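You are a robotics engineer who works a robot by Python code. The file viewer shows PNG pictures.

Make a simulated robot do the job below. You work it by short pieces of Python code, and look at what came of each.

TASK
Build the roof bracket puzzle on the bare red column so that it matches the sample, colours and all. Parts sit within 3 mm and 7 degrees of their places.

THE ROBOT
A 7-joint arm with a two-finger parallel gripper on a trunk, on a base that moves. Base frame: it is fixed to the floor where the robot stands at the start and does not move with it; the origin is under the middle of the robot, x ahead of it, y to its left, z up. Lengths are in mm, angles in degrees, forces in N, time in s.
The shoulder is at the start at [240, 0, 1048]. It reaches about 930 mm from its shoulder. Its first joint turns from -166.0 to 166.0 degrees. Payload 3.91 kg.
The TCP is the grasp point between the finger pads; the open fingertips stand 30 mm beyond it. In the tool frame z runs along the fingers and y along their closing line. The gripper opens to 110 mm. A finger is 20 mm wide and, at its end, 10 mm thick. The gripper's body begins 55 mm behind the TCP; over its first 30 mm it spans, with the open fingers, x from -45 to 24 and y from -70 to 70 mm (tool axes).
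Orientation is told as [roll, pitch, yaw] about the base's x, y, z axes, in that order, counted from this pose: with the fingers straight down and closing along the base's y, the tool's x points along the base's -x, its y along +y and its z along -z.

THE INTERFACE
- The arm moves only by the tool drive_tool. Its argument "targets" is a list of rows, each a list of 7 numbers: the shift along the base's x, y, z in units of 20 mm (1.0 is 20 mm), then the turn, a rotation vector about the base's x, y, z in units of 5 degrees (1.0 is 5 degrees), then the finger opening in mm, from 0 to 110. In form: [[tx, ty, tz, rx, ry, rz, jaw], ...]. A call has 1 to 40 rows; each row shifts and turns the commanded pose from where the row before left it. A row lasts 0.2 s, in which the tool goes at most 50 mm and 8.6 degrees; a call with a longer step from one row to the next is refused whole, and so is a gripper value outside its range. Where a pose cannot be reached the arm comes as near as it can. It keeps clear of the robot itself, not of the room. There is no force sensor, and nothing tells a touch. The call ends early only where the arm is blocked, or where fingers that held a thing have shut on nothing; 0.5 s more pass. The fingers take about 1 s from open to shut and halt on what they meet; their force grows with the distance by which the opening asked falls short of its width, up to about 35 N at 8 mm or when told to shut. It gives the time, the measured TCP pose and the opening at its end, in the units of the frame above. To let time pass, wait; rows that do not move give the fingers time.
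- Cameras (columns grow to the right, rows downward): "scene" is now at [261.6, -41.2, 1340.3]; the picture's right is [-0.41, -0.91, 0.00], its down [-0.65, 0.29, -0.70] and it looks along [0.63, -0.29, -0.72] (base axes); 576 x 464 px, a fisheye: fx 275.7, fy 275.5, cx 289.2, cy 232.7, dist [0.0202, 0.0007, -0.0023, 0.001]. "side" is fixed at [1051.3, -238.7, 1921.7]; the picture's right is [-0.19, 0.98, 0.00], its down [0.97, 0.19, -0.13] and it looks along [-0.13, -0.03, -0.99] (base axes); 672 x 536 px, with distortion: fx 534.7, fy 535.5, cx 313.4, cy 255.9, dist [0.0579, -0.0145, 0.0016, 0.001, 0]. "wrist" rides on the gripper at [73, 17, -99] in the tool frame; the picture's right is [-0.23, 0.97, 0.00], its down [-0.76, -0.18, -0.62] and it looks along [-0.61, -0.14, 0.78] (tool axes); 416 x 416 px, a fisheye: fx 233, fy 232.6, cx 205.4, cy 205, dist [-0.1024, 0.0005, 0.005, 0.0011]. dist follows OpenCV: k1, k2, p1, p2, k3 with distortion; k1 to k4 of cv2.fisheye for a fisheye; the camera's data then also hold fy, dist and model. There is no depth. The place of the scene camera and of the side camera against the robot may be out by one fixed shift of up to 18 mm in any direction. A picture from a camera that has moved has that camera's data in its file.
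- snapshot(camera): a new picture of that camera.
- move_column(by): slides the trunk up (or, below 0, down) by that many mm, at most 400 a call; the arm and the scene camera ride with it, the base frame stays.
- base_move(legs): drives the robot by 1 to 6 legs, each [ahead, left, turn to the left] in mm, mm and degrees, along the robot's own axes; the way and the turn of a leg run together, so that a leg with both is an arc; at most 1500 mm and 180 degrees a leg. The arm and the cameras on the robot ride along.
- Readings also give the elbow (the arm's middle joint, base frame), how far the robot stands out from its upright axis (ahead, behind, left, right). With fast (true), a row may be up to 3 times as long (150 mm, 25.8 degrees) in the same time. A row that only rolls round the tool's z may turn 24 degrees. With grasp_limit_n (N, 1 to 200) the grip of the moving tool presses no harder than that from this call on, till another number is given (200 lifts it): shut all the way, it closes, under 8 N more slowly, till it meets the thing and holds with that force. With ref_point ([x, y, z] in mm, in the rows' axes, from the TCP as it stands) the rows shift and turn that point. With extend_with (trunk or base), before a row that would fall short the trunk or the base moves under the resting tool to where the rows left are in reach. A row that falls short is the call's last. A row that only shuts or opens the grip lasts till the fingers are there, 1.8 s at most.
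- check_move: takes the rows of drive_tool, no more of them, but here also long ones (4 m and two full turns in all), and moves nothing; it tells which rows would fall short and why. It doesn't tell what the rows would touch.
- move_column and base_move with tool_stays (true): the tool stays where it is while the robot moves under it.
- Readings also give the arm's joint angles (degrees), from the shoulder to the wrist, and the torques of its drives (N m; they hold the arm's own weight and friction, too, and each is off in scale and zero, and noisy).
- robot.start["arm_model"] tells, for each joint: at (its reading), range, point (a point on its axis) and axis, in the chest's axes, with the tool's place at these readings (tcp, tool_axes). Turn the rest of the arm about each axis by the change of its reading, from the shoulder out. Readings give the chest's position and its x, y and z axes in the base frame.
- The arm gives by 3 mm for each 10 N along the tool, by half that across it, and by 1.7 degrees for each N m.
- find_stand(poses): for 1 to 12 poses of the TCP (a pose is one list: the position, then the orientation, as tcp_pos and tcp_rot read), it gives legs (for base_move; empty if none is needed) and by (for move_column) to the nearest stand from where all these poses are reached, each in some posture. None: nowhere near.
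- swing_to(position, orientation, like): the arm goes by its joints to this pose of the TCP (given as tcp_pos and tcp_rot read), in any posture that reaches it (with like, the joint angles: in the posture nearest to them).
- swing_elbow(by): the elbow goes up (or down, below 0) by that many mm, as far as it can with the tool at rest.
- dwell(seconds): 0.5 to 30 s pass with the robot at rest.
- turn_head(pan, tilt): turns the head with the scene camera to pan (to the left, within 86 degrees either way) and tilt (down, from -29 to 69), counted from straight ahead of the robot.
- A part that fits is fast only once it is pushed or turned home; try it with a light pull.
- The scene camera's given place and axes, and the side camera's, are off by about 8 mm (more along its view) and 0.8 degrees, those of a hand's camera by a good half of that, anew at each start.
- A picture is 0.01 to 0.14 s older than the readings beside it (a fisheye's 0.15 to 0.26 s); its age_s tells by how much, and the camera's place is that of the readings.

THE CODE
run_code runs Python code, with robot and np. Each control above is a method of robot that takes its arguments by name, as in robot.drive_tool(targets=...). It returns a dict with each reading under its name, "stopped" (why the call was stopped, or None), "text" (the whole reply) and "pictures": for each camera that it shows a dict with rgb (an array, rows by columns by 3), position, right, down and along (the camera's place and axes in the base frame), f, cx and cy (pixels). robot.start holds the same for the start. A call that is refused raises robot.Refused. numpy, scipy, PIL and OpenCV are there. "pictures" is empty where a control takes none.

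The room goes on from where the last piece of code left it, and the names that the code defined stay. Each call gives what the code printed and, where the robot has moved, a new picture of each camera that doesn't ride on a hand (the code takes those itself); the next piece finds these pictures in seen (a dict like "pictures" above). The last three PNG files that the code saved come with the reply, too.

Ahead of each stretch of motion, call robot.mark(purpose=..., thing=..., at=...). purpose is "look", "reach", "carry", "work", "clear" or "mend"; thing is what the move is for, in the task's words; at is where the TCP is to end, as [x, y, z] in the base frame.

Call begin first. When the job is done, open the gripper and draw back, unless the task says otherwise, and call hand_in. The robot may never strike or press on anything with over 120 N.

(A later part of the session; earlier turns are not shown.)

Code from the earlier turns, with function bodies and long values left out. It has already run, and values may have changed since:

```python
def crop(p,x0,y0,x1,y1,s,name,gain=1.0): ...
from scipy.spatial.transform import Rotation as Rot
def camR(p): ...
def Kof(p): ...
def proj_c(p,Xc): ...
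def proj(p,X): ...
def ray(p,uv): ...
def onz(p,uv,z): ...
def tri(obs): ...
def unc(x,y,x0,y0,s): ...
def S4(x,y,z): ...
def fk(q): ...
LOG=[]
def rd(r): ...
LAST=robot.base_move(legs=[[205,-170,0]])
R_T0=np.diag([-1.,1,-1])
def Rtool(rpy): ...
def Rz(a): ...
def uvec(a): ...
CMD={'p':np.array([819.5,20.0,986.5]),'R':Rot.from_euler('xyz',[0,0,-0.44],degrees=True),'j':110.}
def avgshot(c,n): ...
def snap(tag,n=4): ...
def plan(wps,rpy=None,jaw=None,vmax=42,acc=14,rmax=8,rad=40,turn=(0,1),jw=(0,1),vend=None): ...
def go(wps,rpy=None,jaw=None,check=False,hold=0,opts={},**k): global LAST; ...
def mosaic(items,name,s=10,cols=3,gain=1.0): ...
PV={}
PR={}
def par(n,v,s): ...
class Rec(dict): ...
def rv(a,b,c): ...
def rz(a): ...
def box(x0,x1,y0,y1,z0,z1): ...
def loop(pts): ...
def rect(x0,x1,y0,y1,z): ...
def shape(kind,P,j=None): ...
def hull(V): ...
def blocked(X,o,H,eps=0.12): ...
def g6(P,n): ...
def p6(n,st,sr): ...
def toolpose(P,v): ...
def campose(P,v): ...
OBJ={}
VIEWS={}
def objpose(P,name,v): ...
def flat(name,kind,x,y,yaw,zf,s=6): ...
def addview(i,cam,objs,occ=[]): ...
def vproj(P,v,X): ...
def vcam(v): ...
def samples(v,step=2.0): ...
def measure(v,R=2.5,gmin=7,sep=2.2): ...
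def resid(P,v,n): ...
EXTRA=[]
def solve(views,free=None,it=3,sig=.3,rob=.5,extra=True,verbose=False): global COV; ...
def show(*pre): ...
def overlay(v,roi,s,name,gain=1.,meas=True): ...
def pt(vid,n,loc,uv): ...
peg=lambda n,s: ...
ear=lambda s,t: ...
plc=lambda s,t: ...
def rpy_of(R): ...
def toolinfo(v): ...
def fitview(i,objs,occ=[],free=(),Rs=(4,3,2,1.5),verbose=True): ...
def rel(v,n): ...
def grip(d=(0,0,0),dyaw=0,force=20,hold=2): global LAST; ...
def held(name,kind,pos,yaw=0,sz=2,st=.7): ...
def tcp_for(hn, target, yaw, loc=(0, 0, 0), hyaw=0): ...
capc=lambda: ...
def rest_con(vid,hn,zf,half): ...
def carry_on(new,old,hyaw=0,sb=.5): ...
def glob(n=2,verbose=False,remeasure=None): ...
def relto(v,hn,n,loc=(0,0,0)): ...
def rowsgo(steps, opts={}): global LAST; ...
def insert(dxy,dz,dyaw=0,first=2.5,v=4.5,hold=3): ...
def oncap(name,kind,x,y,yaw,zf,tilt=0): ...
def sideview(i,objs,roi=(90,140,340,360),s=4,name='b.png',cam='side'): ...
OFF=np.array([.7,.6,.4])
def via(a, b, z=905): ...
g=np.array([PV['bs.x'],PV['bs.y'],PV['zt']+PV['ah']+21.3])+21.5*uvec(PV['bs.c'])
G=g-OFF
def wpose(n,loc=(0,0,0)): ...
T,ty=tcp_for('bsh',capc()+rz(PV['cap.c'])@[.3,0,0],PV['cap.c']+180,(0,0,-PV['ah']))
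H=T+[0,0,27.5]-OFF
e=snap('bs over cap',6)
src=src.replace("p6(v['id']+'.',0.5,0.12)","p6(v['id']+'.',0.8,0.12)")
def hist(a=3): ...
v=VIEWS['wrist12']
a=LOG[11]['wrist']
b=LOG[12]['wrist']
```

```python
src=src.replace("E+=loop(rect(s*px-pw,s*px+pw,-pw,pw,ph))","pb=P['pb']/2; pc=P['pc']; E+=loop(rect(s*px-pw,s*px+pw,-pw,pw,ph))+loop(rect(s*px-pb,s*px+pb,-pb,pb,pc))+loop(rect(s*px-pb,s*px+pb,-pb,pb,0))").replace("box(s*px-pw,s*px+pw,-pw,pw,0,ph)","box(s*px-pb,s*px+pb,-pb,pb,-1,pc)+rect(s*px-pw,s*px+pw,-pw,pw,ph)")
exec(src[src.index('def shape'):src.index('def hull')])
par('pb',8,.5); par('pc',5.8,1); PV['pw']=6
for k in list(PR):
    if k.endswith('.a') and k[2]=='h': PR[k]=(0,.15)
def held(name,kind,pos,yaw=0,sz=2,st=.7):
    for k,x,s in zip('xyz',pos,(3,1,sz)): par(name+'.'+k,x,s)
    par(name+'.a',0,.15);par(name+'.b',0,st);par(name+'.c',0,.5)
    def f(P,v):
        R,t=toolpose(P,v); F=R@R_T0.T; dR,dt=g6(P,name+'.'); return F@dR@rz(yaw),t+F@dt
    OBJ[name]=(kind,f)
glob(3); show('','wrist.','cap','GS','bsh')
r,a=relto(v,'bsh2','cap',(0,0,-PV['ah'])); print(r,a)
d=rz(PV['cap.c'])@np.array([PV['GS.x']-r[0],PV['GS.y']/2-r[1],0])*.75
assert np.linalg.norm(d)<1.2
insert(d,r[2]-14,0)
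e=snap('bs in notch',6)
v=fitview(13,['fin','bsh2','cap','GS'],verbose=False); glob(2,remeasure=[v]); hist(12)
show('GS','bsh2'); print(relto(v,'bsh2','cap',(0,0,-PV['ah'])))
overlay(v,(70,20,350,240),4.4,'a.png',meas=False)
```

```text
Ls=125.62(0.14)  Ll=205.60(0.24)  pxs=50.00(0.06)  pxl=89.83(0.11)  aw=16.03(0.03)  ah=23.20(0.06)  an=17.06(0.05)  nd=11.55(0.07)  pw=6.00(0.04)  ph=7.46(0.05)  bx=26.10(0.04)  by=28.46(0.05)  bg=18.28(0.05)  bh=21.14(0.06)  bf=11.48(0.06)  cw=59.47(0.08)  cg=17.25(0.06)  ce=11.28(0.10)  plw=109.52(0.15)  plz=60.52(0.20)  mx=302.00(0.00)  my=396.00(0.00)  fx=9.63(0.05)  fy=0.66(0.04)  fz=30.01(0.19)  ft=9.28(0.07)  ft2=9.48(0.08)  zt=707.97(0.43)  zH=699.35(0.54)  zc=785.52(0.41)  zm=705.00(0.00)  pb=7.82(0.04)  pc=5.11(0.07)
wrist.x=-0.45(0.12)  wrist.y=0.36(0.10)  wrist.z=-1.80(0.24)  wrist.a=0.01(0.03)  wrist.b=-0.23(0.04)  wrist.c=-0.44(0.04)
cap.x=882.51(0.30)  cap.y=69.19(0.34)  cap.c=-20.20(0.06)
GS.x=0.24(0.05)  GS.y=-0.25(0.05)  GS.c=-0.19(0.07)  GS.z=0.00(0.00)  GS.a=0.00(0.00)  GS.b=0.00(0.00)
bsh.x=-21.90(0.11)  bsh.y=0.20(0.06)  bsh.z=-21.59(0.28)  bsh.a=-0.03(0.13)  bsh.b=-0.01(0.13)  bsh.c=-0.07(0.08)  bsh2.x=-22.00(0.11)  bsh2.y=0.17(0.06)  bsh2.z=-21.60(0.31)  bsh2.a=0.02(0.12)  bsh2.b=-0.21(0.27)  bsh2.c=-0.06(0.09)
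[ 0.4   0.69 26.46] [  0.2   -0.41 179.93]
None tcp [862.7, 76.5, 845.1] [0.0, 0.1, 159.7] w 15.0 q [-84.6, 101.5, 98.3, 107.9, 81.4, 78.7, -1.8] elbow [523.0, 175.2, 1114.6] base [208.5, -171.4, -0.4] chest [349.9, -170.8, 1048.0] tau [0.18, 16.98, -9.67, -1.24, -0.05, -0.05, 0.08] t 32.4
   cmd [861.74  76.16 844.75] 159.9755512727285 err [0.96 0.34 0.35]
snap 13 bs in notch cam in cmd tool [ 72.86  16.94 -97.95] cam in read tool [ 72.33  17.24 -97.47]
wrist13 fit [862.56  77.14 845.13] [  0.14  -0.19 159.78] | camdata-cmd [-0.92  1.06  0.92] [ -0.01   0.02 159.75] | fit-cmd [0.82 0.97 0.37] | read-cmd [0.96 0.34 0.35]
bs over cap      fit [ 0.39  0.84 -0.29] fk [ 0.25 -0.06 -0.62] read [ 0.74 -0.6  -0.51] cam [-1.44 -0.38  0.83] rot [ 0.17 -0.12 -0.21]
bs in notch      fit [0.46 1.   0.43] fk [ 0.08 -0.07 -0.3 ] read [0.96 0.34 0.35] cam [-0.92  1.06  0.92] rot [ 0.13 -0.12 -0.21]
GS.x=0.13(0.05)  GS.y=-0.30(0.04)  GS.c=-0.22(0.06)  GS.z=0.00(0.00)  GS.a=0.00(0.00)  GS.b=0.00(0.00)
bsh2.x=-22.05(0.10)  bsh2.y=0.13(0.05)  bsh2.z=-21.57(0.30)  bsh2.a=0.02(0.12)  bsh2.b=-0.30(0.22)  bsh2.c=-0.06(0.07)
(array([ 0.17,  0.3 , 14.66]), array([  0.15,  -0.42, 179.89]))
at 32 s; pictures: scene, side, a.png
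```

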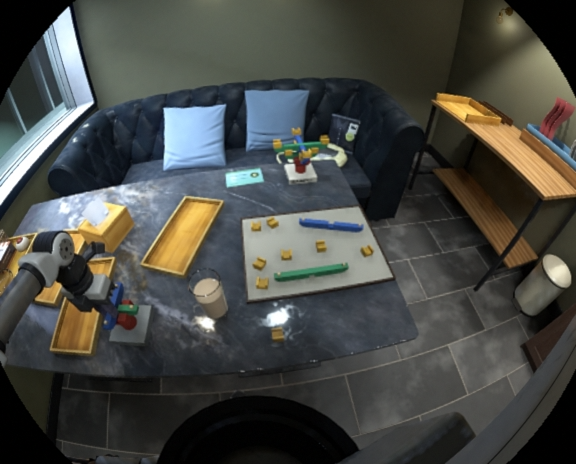

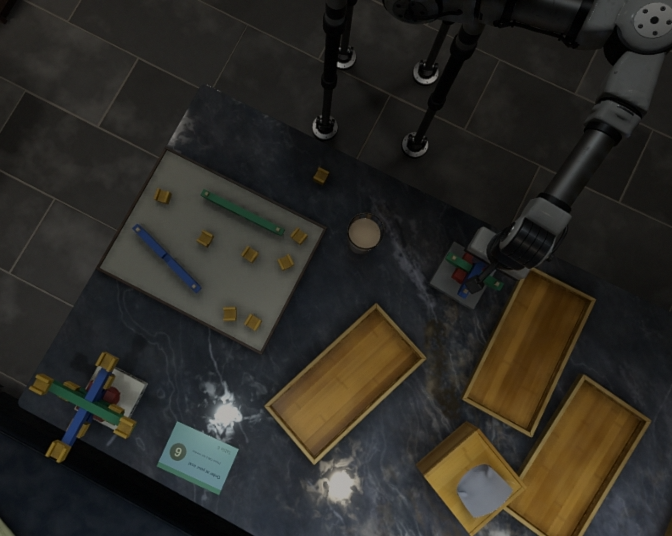

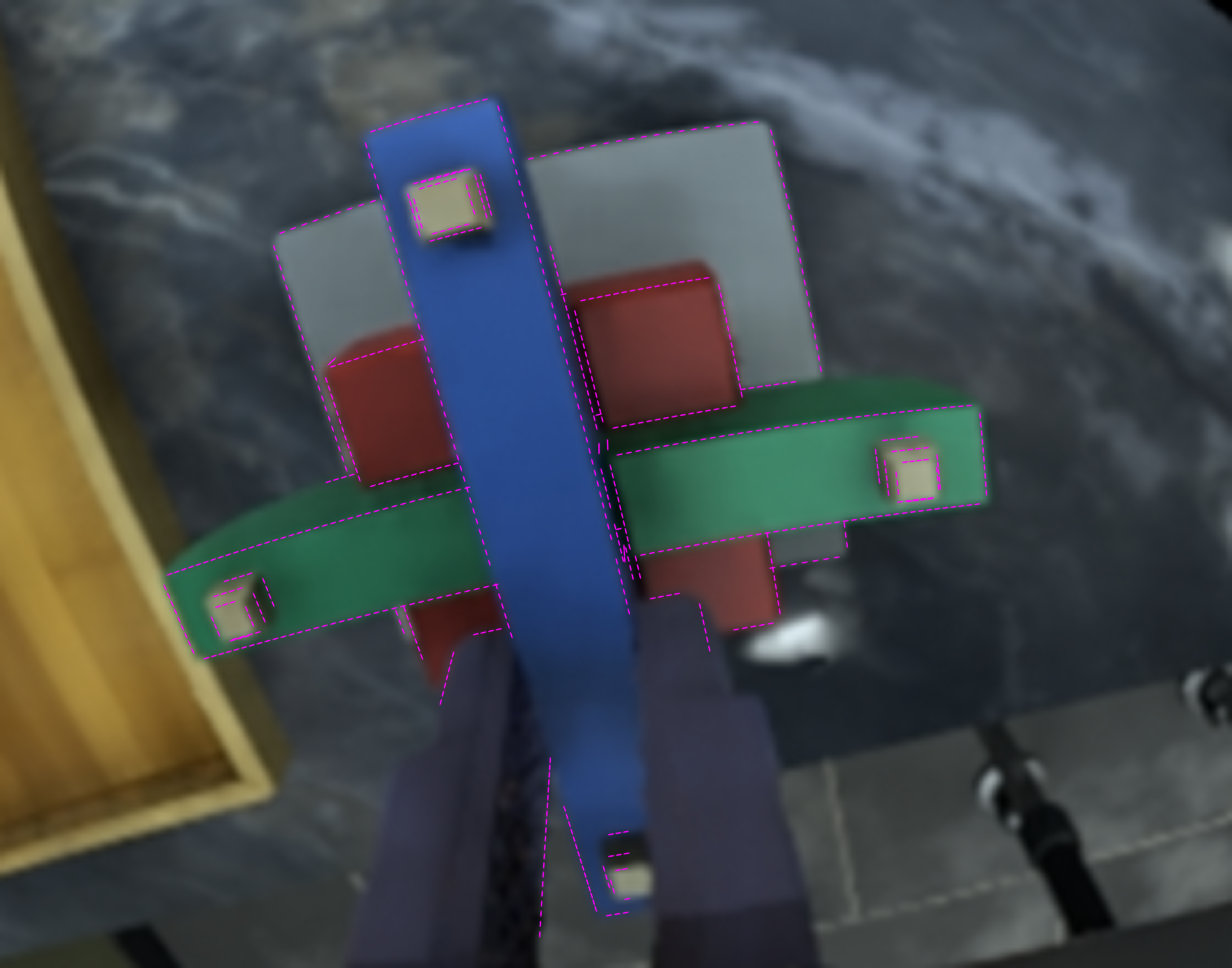

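```python
d=rz(PV['cap.c'])@np.array([.05,-.4,0])
insert(d,6.5,0,first=2,v=2.5)
e=snap('bs entering',6)
carry_on('bsh3','bsh2',sb=1)
v=fitview(14,['fin','bsh3','cap','GS'],free=['bsh3'],verbose=False); hist(12)
show('bsh3'); r,a=relto(v,'bsh3','cap',(0,0,-PV['ah'])); print(r,a)
overlay(v,(70,20,350,240),4.4,'a.png',meas=False)
```

```text
None tcp [863.4, 75.7, 840.6] [-0.1, 0.0, 159.8] w 15.0 q [-84.3, 101.2, 98.7, 107.8, 81.9, 78.4, -2.1] elbow [523.7, 173.8, 1115.6] base [208.5, -171.4, -0.4] chest [349.5, -170.9, 1048.1] tau [1.64, 14.92, -7.92, -0.62, -0.09, -0.64, 0.09] t 33.9
   cmd [861.65  75.77 838.25] 159.9755512727285 err [ 1.75 -0.07  2.35]
snap 14 bs entering cam in cmd tool [ 73.51  17.56 -99.85] cam in read tool [ 71.89  17.7  -97.53]
wrist14 fit [862.34  76.57 841.28] [  0.02  -0.02 159.79] | camdata-cmd [-0.67  0.31  2.94] [ -0.1   -0.05 159.86] | fit-cmd [0.69 0.8  3.02] | read-cmd [ 1.75 -0.07  2.35]
bs over cap      fit [ 0.39  0.84 -0.29] fk [ 0.25 -0.06 -0.62] read [ 0.74 -0.6  -0.51] cam [-1.44 -0.38  0.83] rot [ 0.17 -0.12 -0.21]
bs in notch      fit [0.46 1.   0.43] fk [ 0.08 -0.07 -0.3 ] read [0.96 0.34 0.35] cam [-0.92  1.06  0.92] rot [ 0.13 -0.12 -0.21]
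bs entering      fit [0.69 0.8  3.02] fk [ 1.14 -0.44  2.25] read [ 1.75 -0.07  2.35] cam [-0.67  0.31  2.94] rot [ 0.02 -0.02 -0.18]
bsh3.x=-22.06(0.07)  bsh3.y=0.11(0.05)  bsh3.z=-21.54(0.18)  bsh3.a=-0.02(0.12)  bsh3.b=-0.32(0.29)  bsh3.c=-0.05(0.08)
[ 0.58 -0.07 10.81] [  0.    -0.35 179.93]
at 34 s; pictures: scene, side, a.png
```

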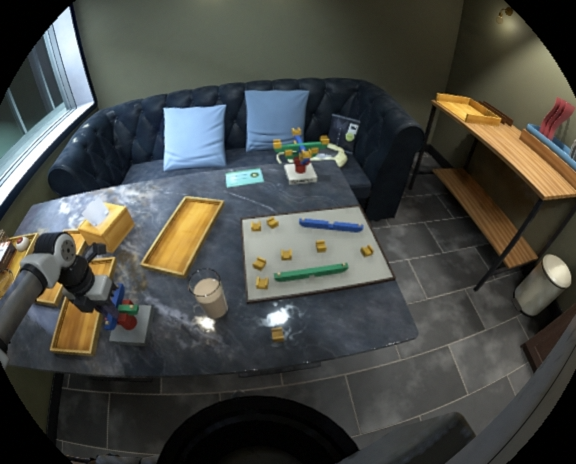

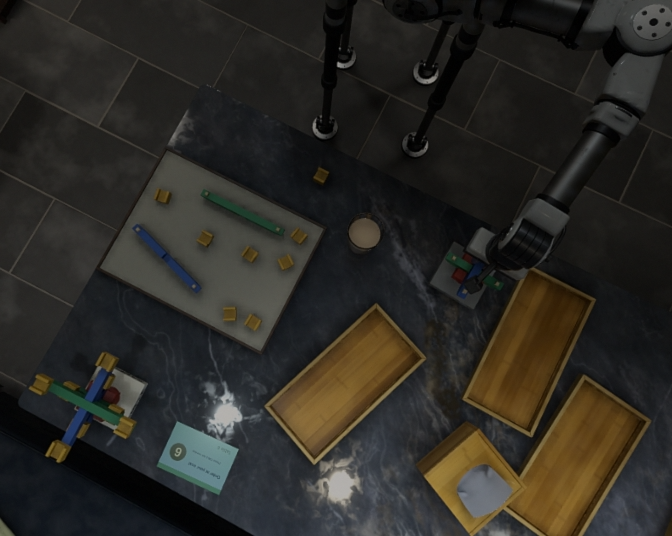

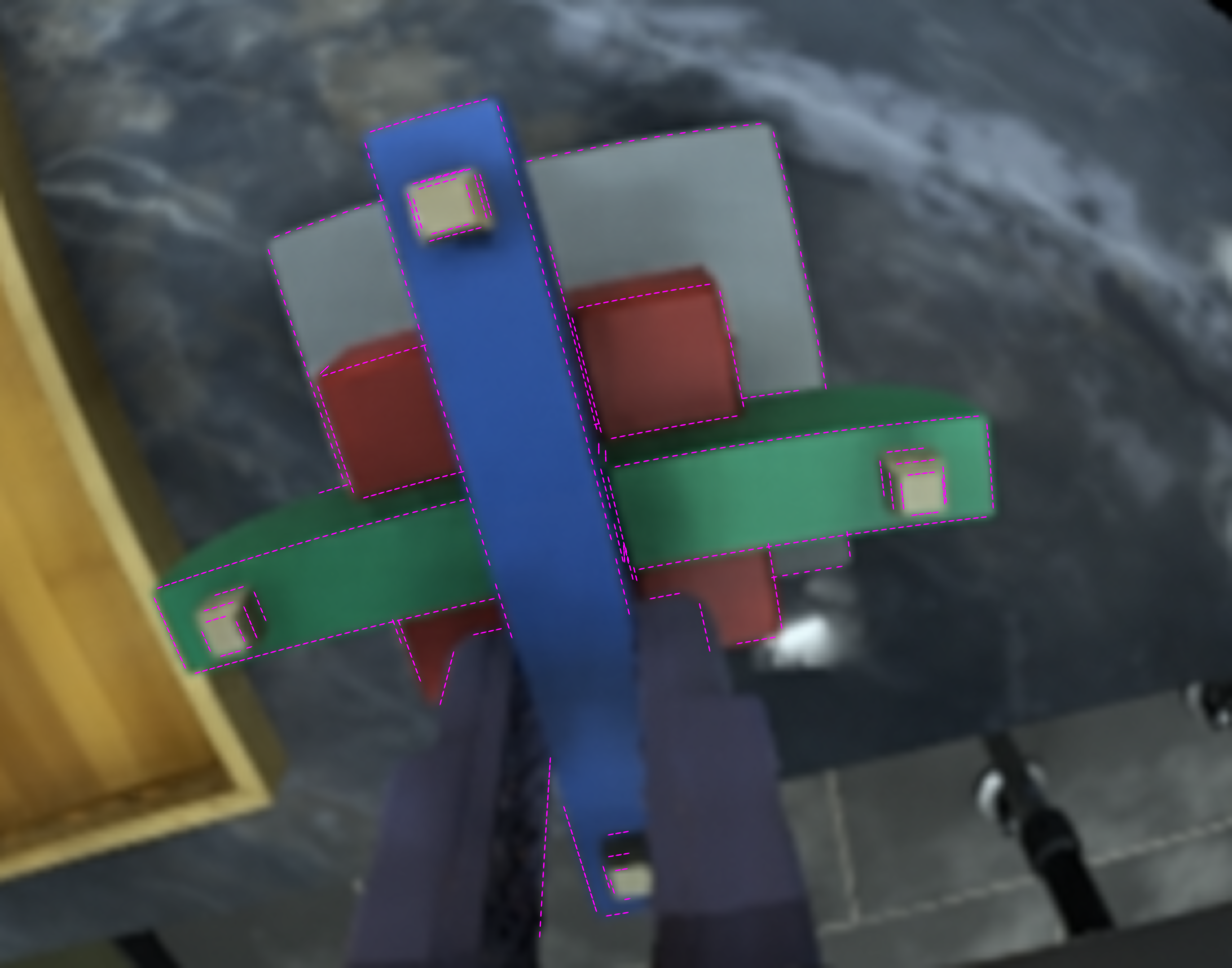

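```python
glob(2,remeasure=[v])
for vid,h in(('wrist7','gsh3'),('wrist8','gsh4')): print(vid,relto(VIEWS[vid],h,'cap',(0,0,-PV['ah'])))
for vid,h in(('wrist12','bsh2'),('wrist13','bsh2'),('wrist14','bsh3')): print(vid,relto(VIEWS[vid],h,'cap',(0,0,-PV['ah'])),relto(VIEWS[vid],h,'GS',(0,0,-PV['ah'])))
show('','GS','bsh')
def edges(v,n):
    r=resid(PV,v,n); m=v['M'][n]; E,_=shape(OBJ[n][0],PV,v['j'])
    for k in np.unique(m['ei']):
        s=m['ei']==k
        if s.sum()>=4: print(n,E[k,0].round(0),E[k,1].round(0),s.sum(),'res %.2f'%np.median(r[s]),'n',m['nr'][s].mean(0),'w %.2f'%m['w'][s].mean())
edges(v,'bsh3'); edges(v,'GS')
def jac(q):
    J=np.zeros((6,7)); p0,R0,_=fk(q)
    for i in range(7):
        q2=np.array(q,float); q2[i]+=.01; p,R,_=fk(q2); J[:3,i]=(p-p0)/1000/np.radians(.01); J[3:,i]=Rot.from_matrix(R@R0.T).as_rotvec()/np.radians(.01)
    return J
def force(i,i0,arm=(0,0,-42)):
    L=LOG[i]['last']; J=jac(L['joint angles']); Jp=J[:3]+np.cross(J[3:].T,np.array(arm)/1000).T
    dt=np.array(L['joint torques'])-LOG[i0]['last']['joint torques']; w=1/np.array([.2,.3,.25,.25,.06,.06,.03])
    F=-np.linalg.lstsq(Jp.T*w[:,None],dt*w,rcond=None)[0]; return rz(PV['cap.c']).T@F
print(force(14,13,(20,-7,-45)),force(7,9),force(8,9),force(6,9),force(12,13))
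crop(LOG[14]['wrist'],140,70,260,180,10,'a.png',1.5)
```

```text
wrist7 (array([0.45, 1.8 , 0.05]), array([ 0.16, -0.62, 90.08]))
wrist8 (array([ 0.32,  0.26, -0.86]), array([-0.02, -0.71, 90.08]))
wrist12 (array([ 0.21,  0.7 , 26.39]), array([  0.17,  -0.41, 179.92])) (array([ 1.02, -0.15,  3.15]), array([ 0.17, -0.41, 90.11]))
wrist13 (array([ 0.1 ,  0.28, 14.65]), array([  0.13,  -0.41, 179.91])) (array([ 0.6 , -0.04, -8.59]), array([ 0.13, -0.41, 90.1 ]))
wrist14 (array([ 0.53, -0.1 , 10.81]), array([ -0.02,  -0.33, 179.95])) (array([  0.23,  -0.47, -12.42]), array([-0.02, -0.33, 90.14]))
Ls=125.59(0.14)  Ll=205.55(0.23)  pxs=49.97(0.06)  pxl=89.81(0.11)  aw=16.03(0.03)  ah=23.24(0.05)  an=17.07(0.05)  nd=11.56(0.07)  pw=6.01(0.04)  ph=7.44(0.05)  bx=26.10(0.04)  by=28.46(0.05)  bg=18.28(0.05)  bh=21.15(0.05)  bf=11.49(0.06)  cw=59.49(0.08)  cg=17.32(0.06)  ce=11.18(0.09)  plw=109.46(0.14)  plz=60.50(0.19)  mx=302.00(0.00)  my=396.00(0.00)  fx=9.64(0.05)  fy=0.68(0.04)  fz=30.01(0.19)  ft=9.33(0.07)  ft2=9.48(0.08)  zt=708.04(0.42)  zH=699.44(0.54)  zc=785.73(0.38)  zm=705.00(0.00)  pb=7.82(0.04)  pc=5.09(0.06)
GS.x=0.06(0.04)  GS.y=-0.32(0.04)  GS.c=-0.19(0.05)  GS.z=0.00(0.00)  GS.a=0.00(0.00)  GS.b=0.00(0.00)
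bsh.x=-21.96(0.11)  bsh.y=0.19(0.06)  bsh.z=-21.48(0.27)  bsh.a=-0.03(0.13)  bsh.b=-0.04(0.13)  bsh.c=-0.05(0.07)  bsh2.x=-22.09(0.10)  bsh2.y=0.13(0.05)  bsh2.z=-21.50(0.29)  bsh2.a=0.01(0.11)  bsh2.b=-0.31(0.21)  bsh2.c=-0.05(0.07)  bsh3.x=-22.09(0.11)  bsh3.y=0.11(0.06)  bsh3.z=-21.48(0.32)  bsh3.a=-0.01(0.13)  bsh3.b=-0.33(0.30)  bsh3.c=-0.04(0.09)
bsh3 [0. 8. 0.] [63.  8.  0.] 6 res 0.33 n [-0.97  0.23] w 0.75
bsh3 [  0.   8. -12.] [  9.   8. -12.] 4 res -0.85 n [-0.97  0.23] w 0.25
bsh3 [ 0. -8.  0.] [63. -8.  0.] 21 res -0.07 n [-0.96  0.3 ] w 0.36
bsh3 [0. 8. 0.] [-63.   8.   0.] 40 res -0.11 n [ 0.97 -0.25] w 0.25
bsh3 [ -9.   8. -23.] [-41.   8. -23.] 14 res 0.11 n [ 0.97 -0.25] w 0.30
bsh3 [ 0. -8.  0.] [-63.  -8.   0.] 40 res 0.06 n [ 0.96 -0.28] w 0.38
bsh3 [-63.  -8.   0.] [-63.   8.   0.] 15 res -0.04 n [0.27 0.96] w 0.63
bsh3 [-47.  -3.   7.] [-47.   3.   7.] 5 res -0.63 n [0.26 0.97] w 0.25
bsh3 [-47.   3.   7.] [-53.   3.   7.] 4 res 0.03 n [ 0.96 -0.27] w 0.70
bsh3 [-54.  -4.   5.] [-46.  -4.   5.] 6 res -0.45 n [-0.96  0.28] w 0.25
bsh3 [-46.  -4.   5.] [-46.   4.   5.] 7 res 0.80 n [0.26 0.97] w 0.33
bsh3 [-54.   4.   5.] [-54.  -4.   5.] 7 res 0.16 n [-0.27 -0.96] w 0.33
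bsh3 [-46.   4.   0.] [-54.   4.   0.] 6 res 0.24 n [ 0.96 -0.27] w 0.25
GS [9. 8. 0.] [63.  8.  0.] 34 res 0.21 n [-0.24 -0.97] w 0.28
GS [ 9. -8.  0.] [63. -8.  0.] 34 res 0.11 n [-0.28 -0.96] w 0.26
GS [  0.  -8. -23.] [ 41.  -8. -23.] 4 res 0.52 n [-0.28 -0.96] w 0.49
GS [63. -8.  0.] [63.  8.  0.] 10 res 0.07 n [-0.91  0.41] w 0.77
GS [46. -4.  5.] [54. -4.  5.] 4 res -0.04 n [-0.29 -0.96] w 0.70
GS [46. -4.  0.] [54. -4.  0.] 4 res -0.02 n [-0.29 -0.96] w 0.76
GS [46.  4.  0.] [46. -4.  0.] 4 res 0.08 n [ 0.93 -0.38] w 0.69
GS [-9.  8.  0.] [-63.   8.   0.] 40 res -0.00 n [0.15 0.99] w 0.36
GS [-9. -8.  0.] [-63.  -8.   0.] 40 res -0.08 n [0.14 0.99] w 0.38
GS [  0.  -8. -23.] [-41.  -8. -23.] 7 res -0.02 n [0.14 0.99] w 0.93
GS [-63.  -8.   0.] [-63.   8.   0.] 10 res 0.12 n [-1.    0.08] w 0.77
GS [-9. -8.  0.] [-9.  8.  0.] 11 res 0.81 n [-0.97  0.23] w 0.16
GS [-53.  -3.   7.] [-47.  -3.   7.] 4 res 0.07 n [-0.11 -0.99] w 0.70
GS [-47.  -3.   7.] [-47.   3.   7.] 4 res -0.21 n [-0.99  0.11] w 0.70
GS [-47.   3.   7.] [-53.   3.   7.] 4 res -0.13 n [0.12 0.99] w 0.70
GS [-53.   3.   7.] [-53.  -3.   7.] 4 res -0.06 n [ 1.   -0.09] w 1.00
GS [-54.  -4.   5.] [-46.  -4.   5.] 5 res -0.29 n [-0.11 -0.99] w 0.70
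GS [-54.   4.   5.] [-54.  -4.   5.] 5 res 0.16 n [ 1.   -0.09] w 1.00
GS [-54.  -4.   0.] [-46.  -4.   0.] 5 res -0.26 n [-0.11 -0.99] w 0.39
GS [-46.  -4.   0.] [-46.   4.   0.] 5 res -0.50 n [-0.99  0.12] w 0.38
[-3.02  0.36  6.72] [-2.55  0.    0.15] [-0.15  0.25  0.48] [ 0.3   0.14 -1.04] [0.03 0.03 0.22]
at 34 s; pictures: a.png
```

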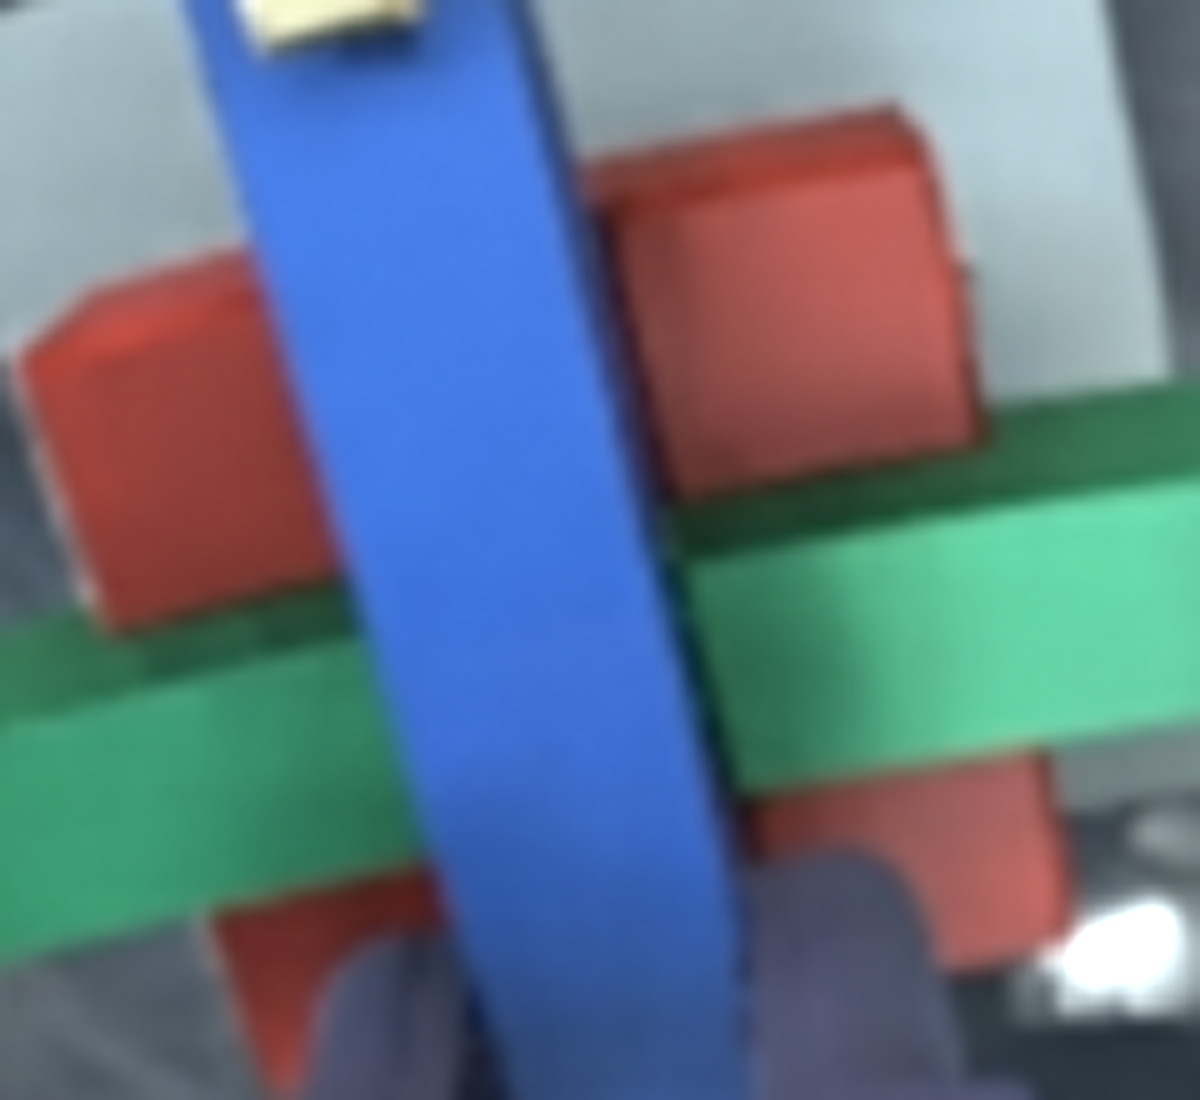

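```python
def z_con(vid,hn,loc,zf,s=.1):
    def f(P):
        R,t=objpose(P,hn,VIEWS[vid]); return np.array([(R@np.array(loc(P),float)+t)[2]-zf(P)])
    EXTRA.append((f,np.ones(1)/s,2,(vid,hn+'_z')))
z_con('wrist8','gsh4',lambda P:(0,0,-P['ah']),lambda P:P['zc']+.2,.2)
z_con('wrist14','bsh3',lambda P:(0,0,-P['ah']),lambda P:P['zc']+P['ah']-P['nd'],.12)
glob(2); show('','wrist.','GS')
print(relto(v,'bsh3','cap',(0,0,-PV['ah'])),relto(v,'bsh3','GS',(0,0,-PV['ah'])))
ex=rz(PV['cap.c'])[:,0]
robot.mark(purpose='work',thing='short blue arm of the puzzle',at=list(CMD['p']-1.6*ex+[0,0,-8]))
rowsgo([(*(-.6*ex[:2]),.9,0,0),(*(-.5*ex[:2]),0,0,0),(*(-.5*ex[:2]),0,0,0),(0,0,-.9,0,0)]+[(0,0,0,0,0)]*3)
e=snap('bs slid',6)
carry_on('bsh4','bsh3',sb=1)
v=fitview(15,['fin','bsh4','cap','GS'],free=['bsh4'],verbose=False); hist(12)
show('bsh4'); r,a=relto(v,'bsh4','cap',(0,0,-PV['ah'])); print(r,a,force(15,13,(20,-7,-45)))
```

```text
Ls=125.59(0.14)  Ll=205.53(0.23)  pxs=49.97(0.06)  pxl=89.81(0.11)  aw=16.03(0.03)  ah=23.22(0.05)  an=17.08(0.05)  nd=11.61(0.06)  pw=6.02(0.04)  ph=7.45(0.05)  bx=26.09(0.04)  by=28.46(0.05)  bg=18.28(0.05)  bh=21.13(0.05)  bf=11.48(0.06)  cw=59.58(0.08)  cg=17.36(0.06)  ce=11.17(0.09)  plw=109.54(0.14)  plz=60.47(0.19)  mx=302.00(0.00)  my=396.00(0.00)  fx=9.63(0.05)  fy=0.69(0.04)  fz=30.02(0.19)  ft=9.34(0.07)  ft2=9.50(0.08)  zt=708.08(0.42)  zH=699.44(0.54)  zc=785.59(0.38)  zm=705.00(0.00)  pb=7.81(0.04)  pc=5.07(0.06)
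wrist.x=-0.35(0.11)  wrist.y=0.29(0.10)  wrist.z=-1.87(0.24)  wrist.a=-0.00(0.03)  wrist.b=-0.24(0.04)  wrist.c=-0.47(0.04)
GS.x=0.03(0.04)  GS.y=-0.30(0.04)  GS.c=-0.18(0.05)  GS.z=0.00(0.00)  GS.a=0.00(0.00)  GS.b=0.00(0.00)
(array([ 0.78, -0.16, 11.45]), array([  0.  ,   0.29, 179.88])) (array([  0.14,  -0.75, -11.77]), array([ 0.  ,  0.29, 90.06]))
None tcp [860.9, 75.6, 839.1] [-0.2, 0.1, 160.0] w 15.0 q [-84.6, 101.1, 98.9, 108.2, 82.2, 78.1, -2.3] elbow [519.0, 177.0, 1111.2] base [208.5, -171.4, -0.4] chest [350.0, -170.7, 1048.0] tau [0.88, 15.97, -9.11, -0.03, -0.63, 0.22, 0.14] t 35.4
   cmd [860.15  76.32 838.25] 159.9755512727285 err [ 0.75 -0.72  0.85]
snap 15 bs slid cam in cmd tool [ 73.06  16.61 -97.35] cam in read tool [ 72.26  15.88 -96.43]
wrist15 fit [861.28  76.74 838.95] [ -0.09  -0.14 159.92] | camdata-cmd [-0.69  1.44  0.42] [ -0.28   0.01 160.01] | fit-cmd [1.13 0.42 0.7 ] | read-cmd [ 0.75 -0.72  0.85]
bs over cap      fit [ 0.17  0.8  -0.41] fk [ 0.25 -0.06 -0.62] read [ 0.74 -0.6  -0.51] cam [-1.44 -0.38  0.83] rot [ 0.15 -0.1  -0.2 ]
bs in notch      fit [0.24 0.87 0.38] fk [ 0.08 -0.07 -0.3 ] read [0.96 0.34 0.35] cam [-0.92  1.06  0.92] rot [ 0.09 -0.1  -0.2 ]
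bs entering      fit [0.53 0.75 2.98] fk [ 1.14 -0.44  2.25] read [ 1.75 -0.07  2.35] cam [-0.67  0.31  2.94] rot [ 0.02 -0.   -0.16]
bs slid          fit [1.13 0.42 0.7 ] fk [ 1.24 -0.63 -0.06] read [ 0.75 -0.72  0.85] cam [-0.69  1.44  0.42] rot [-0.09 -0.14 -0.05]
bsh4.x=-22.07(0.06)  bsh4.y=0.09(0.05)  bsh4.z=-21.26(0.18)  bsh4.a=-0.03(0.12)  bsh4.b=-0.12(0.29)  bsh4.c=-0.02(0.08)
[-0.4  -0.06  8.84] [  -0.12   -0.25 -179.93] [0.9  2.54 0.99]
at 35 s; pictures: scene, side
```

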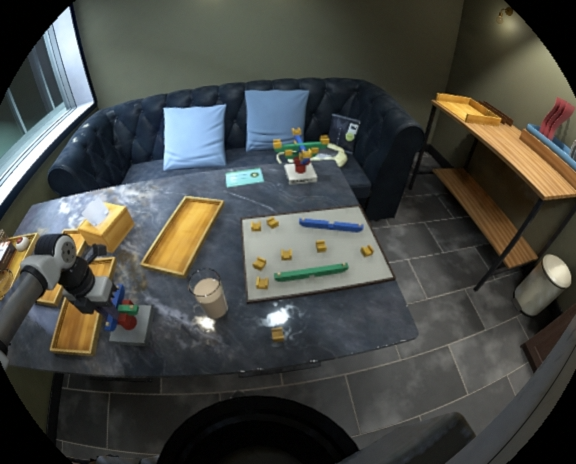

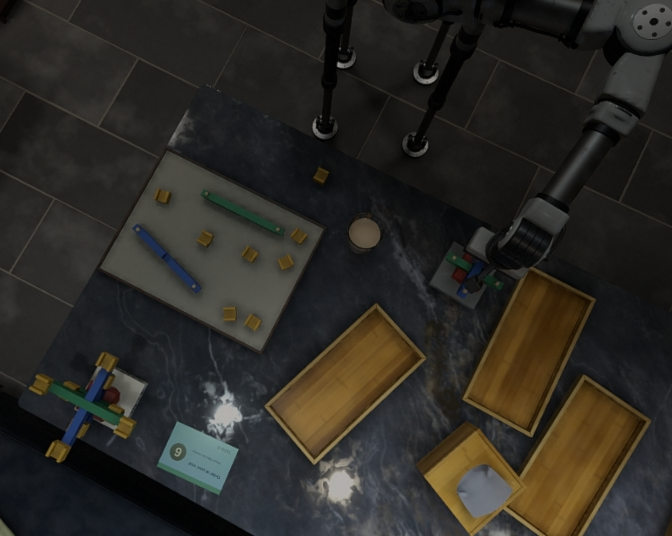

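```python
d=rz(PV['cap.c'])@np.array([.8,.4,0])
robot.mark(purpose='work',thing='short blue arm of the puzzle',at=list(CMD['p']+d+[0,0,-9.4]))
insert(d,9.4,0,first=3,v=3.2)
e=snap('bs seated',6)
carry_on('bsh5','bsh4',sb=1)
v=fitview(16,['fin','bsh5','cap','GS'],free=['bsh5'],verbose=False); hist(15)
show('bsh5'); r,a=relto(v,'bsh5','cap',(0,0,-PV['ah'])); print(r,a,force(16,13,(20,-7,-45)))
overlay(v,(70,20,350,240),4.4,'a.png',meas=False); crop(e['wrist'],70,20,350,240,4.4,'b.png')
```

```text
None tcp [861.3, 76.0, 830.0] [0.0, 0.2, 159.8] w 15.0 q [-84.6, 100.4, 99.7, 108.1, 82.9, 77.4, -2.1] elbow [521.7, 178.0, 1107.7] base [208.5, -171.4, -0.4] chest [350.0, -170.9, 1048.0] tau [-0.39, 16.21, -8.34, -0.86, -0.09, 0.57, 0.12] t 36.9
   cmd [861.04  76.42 828.85] 159.9755512727285 err [ 0.26 -0.42  1.15]
snap 16 bs seated cam in cmd tool [ 72.47  17.89 -99.05] cam in read tool [ 72.47  17.36 -97.65]
wrist16 fit [861.23  76.92 830.21] [  0.07  -0.04 159.79] | camdata-cmd [-1.47  0.23  1.89] [ -0.1    0.14 159.87] | fit-cmd [0.19 0.5  1.35] | read-cmd [ 0.26 -0.42  1.15]
bs slid          fit [1.13 0.42 0.7 ] fk [ 1.24 -0.63 -0.06] read [ 0.75 -0.72  0.85] cam [-0.69  1.44  0.42] rot [-0.09 -0.14 -0.05]
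bs seated        fit [0.19 0.5  1.35] fk [ 0.03 -0.21  0.66] read [ 0.26 -0.42  1.15] cam [-1.47  0.23  1.89] rot [ 0.07 -0.04 -0.18]
bsh5.x=-22.08(0.06)  bsh5.y=0.06(0.05)  bsh5.z=-21.43(0.18)  bsh5.a=-0.02(0.12)  bsh5.b=-0.32(0.29)  bsh5.c=-0.01(0.08)
[-0.51 -0.06 -0.04] [  0.05  -0.36 179.96] [2.16 0.3  2.05]
at 37 s; pictures: scene, side, a.png, b.png
```

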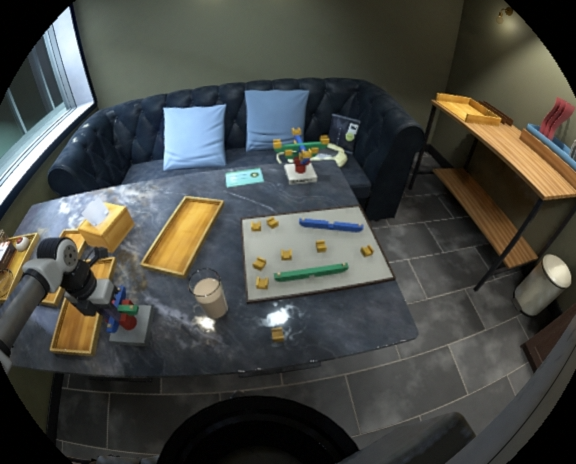

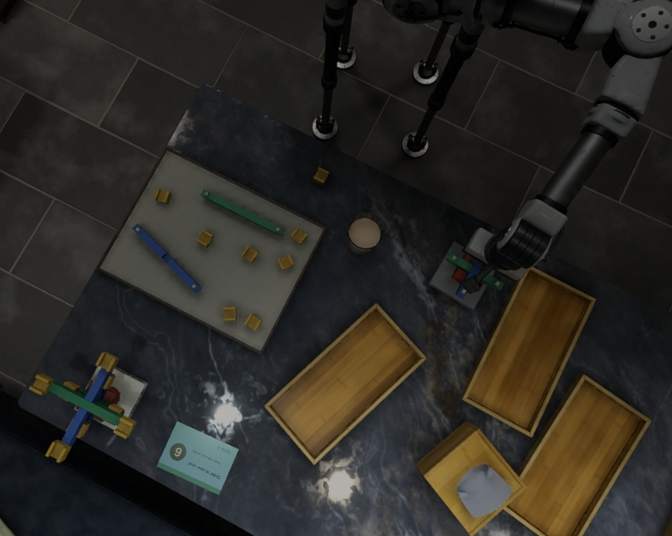

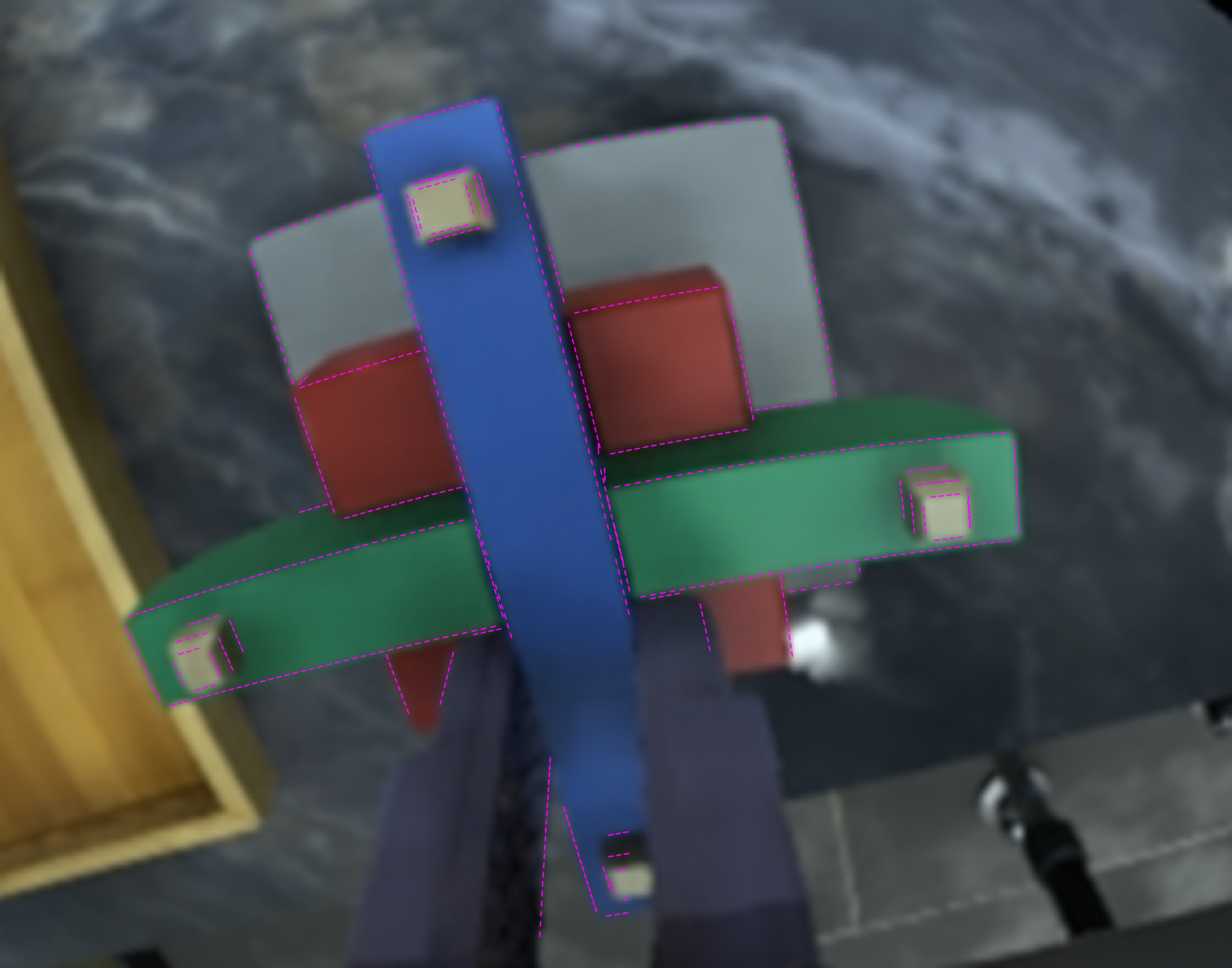

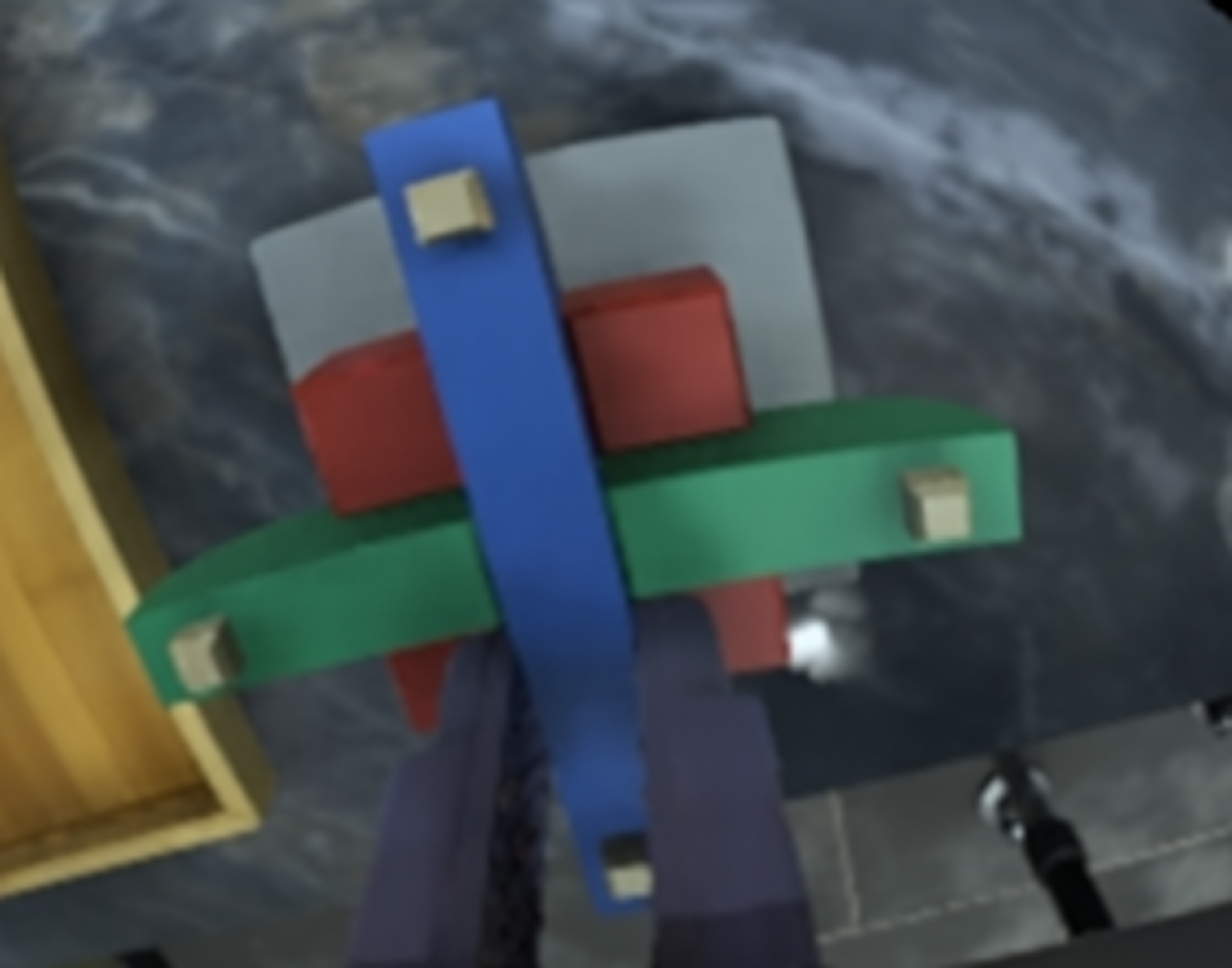

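```python
robot.mark(purpose='clear',thing='short blue arm of the puzzle',at=list(CMD['p']))
rowsgo([(0,0,0,0,42)])
e=snap('bs released',6)
oncap('GS2','gs',.1,-.3,90,lambda P:P['ah']); oncap('BS','bs',-.4,0,0,lambda P:P['ah'])
z_con('wrist16','bsh5',lambda P:(0,0,-P['ah']),lambda P:P['zc'],.12)
v=fitview(17,['fin','GS2','BS','cap'],free=['GS2','BS'],verbose=False)
glob(1,remeasure=[v]); show('cap','GS','BS'); hist(16)
assert abs(PV['BS.x'])<1.2 and abs(PV['BS.y'])<1
overlay(v,(70,20,350,240),4.4,'a.png',meas=False)
TRAY=['gl','bl']+list('ABCDEFGH')
sideview(17,TRAY)
OFF=np.array([.4,.7,.4])
def reach_blk(n,ty,gz=34.5,jaw=42,viaz=915,wps=None):
    c,a=wpose(n); g=c+[0,0,gz]; G=g-OFF
    ty=ty+(a-ty+45)%90-45
    robot.mark(purpose='reach',thing='yellow block of the puzzle',at=list(g))
    go(wps(G) if wps else [CMD['p']+[0,0,60],via(CMD['p'],G,viaz),G+[0,0,105],G],[0,0,ty+.1],jaw,rad=55,turn=(.12,.8),hold=3)
    e=snap(n+' at grasp',6)
    v=fitview(len(LOG)-1,['fin']+TRAY,verbose=False); measure(v,2); solve([v],free=lambda k:k.startswith((v['id']+'.',n+'.')))
    print(rel(v,n),'res',np.median(np.abs(resid(PV,v,n))),len(v['M'][n]['w']))
    overlay(v,(60,0,416,260),3.5,'c.png',meas=False); return v
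v=reach_blk('B',71)
```

```text
None tcp [860.7, 77.1, 829.5] [-0.1, -0.1, 159.9] w 42.0 q [-84.5, 100.4, 99.9, 108.1, 83.0, 77.5, -2.2] elbow [524.1, 181.0, 1108.0] base [208.5, -171.4, -0.4] chest [349.9, -170.8, 1048.0] tau [0.5, 17.03, -9.45, -1.21, -0.01, -0.07, 0.06] t 37.9
   cmd [861.04  76.42 828.85] 159.9755512727285 err [-0.34  0.68  0.65]
snap 17 bs released cam in cmd tool [ 71.86  17.37 -97.95] cam in read tool [ 72.26  17.62 -97.46]
wrist17 fit [859.51  77.66 828.77] [  0.1   -0.07 159.79] | camdata-cmd [-2.29  1.    1.1 ] [ -0.03  -0.11 159.84] | fit-cmd [-1.52  1.24 -0.08] | read-cmd [-0.34  0.68  0.65]
cap.x=881.97(0.23)  cap.y=69.15(0.26)  cap.c=-20.13(0.06)
GS.x=-0.10(0.04)  GS.y=-0.34(0.03)  GS.c=-0.17(0.04)  GS.z=0.00(0.00)  GS.a=0.00(0.00)  GS.b=0.00(0.00)  GS2.x=-0.57(0.07)  GS2.y=-0.43(0.07)  GS2.c=-0.16(0.10)  GS2.z=0.00(0.00)  GS2.a=0.00(0.00)  GS2.b=0.00(0.00)
BS.x=-0.78(0.08)  BS.y=-0.07(0.07)  BS.c=-0.04(0.10)  BS.z=0.00(0.00)  BS.a=0.00(0.00)  BS.b=0.00(0.00)
bs seated        fit [-0.27  0.53  1.47] fk [ 0.03 -0.21  0.66] read [ 0.26 -0.42  1.15] cam [-1.47  0.23  1.89] rot [ 0.04  0.01 -0.17]
bs released      fit [-1.79  1.22  0.06] fk [-0.74 -0.03 -0.66] read [-0.34  0.68  0.65] cam [-2.29  1.    1.1 ] rot [ 0.07 -0.09 -0.17]
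None tcp [914.1, -512.0, 743.2] [-0.1, 0.0, 72.0] w 42.0 q [-5.0, 89.5, 104.4, 83.5, 88.8, 75.7, 29.1] elbow [813.4, -175.5, 1039.1] base [208.5, -171.4, -0.4] chest [349.9, -170.8, 1048.0] tau [0.21, 20.17, -9.49, -0.15, -0.05, 0.0, 0.05] t 43.0
   rows 25 cmd [ 913.72 -510.88  742.24] [ 0.    0.   72.15] err [ 0.38 -1.12  0.96]
snap 18 B at grasp cam in cmd tool [ 75.09  17.13 -98.46] cam in read tool [ 74.18  17.47 -97.53]
wrist18 fit [ 913.4  -510.03  743.05] [-0.23 -0.16 72.24] | camdata-cmd [-0.11 -0.5   1.72] [ 0.01 -0.21 72.23] | fit-cmd [-0.32  0.85  0.8 ] | read-cmd [ 0.38 -1.12  0.96]
(array([ -0.08,  -0.77, -34.92]), array([0.13, 0.18, 0.08])) res 0.49123290278284026 135
at 43 s; pictures: scene, side, a.png, b.png, c.png
```

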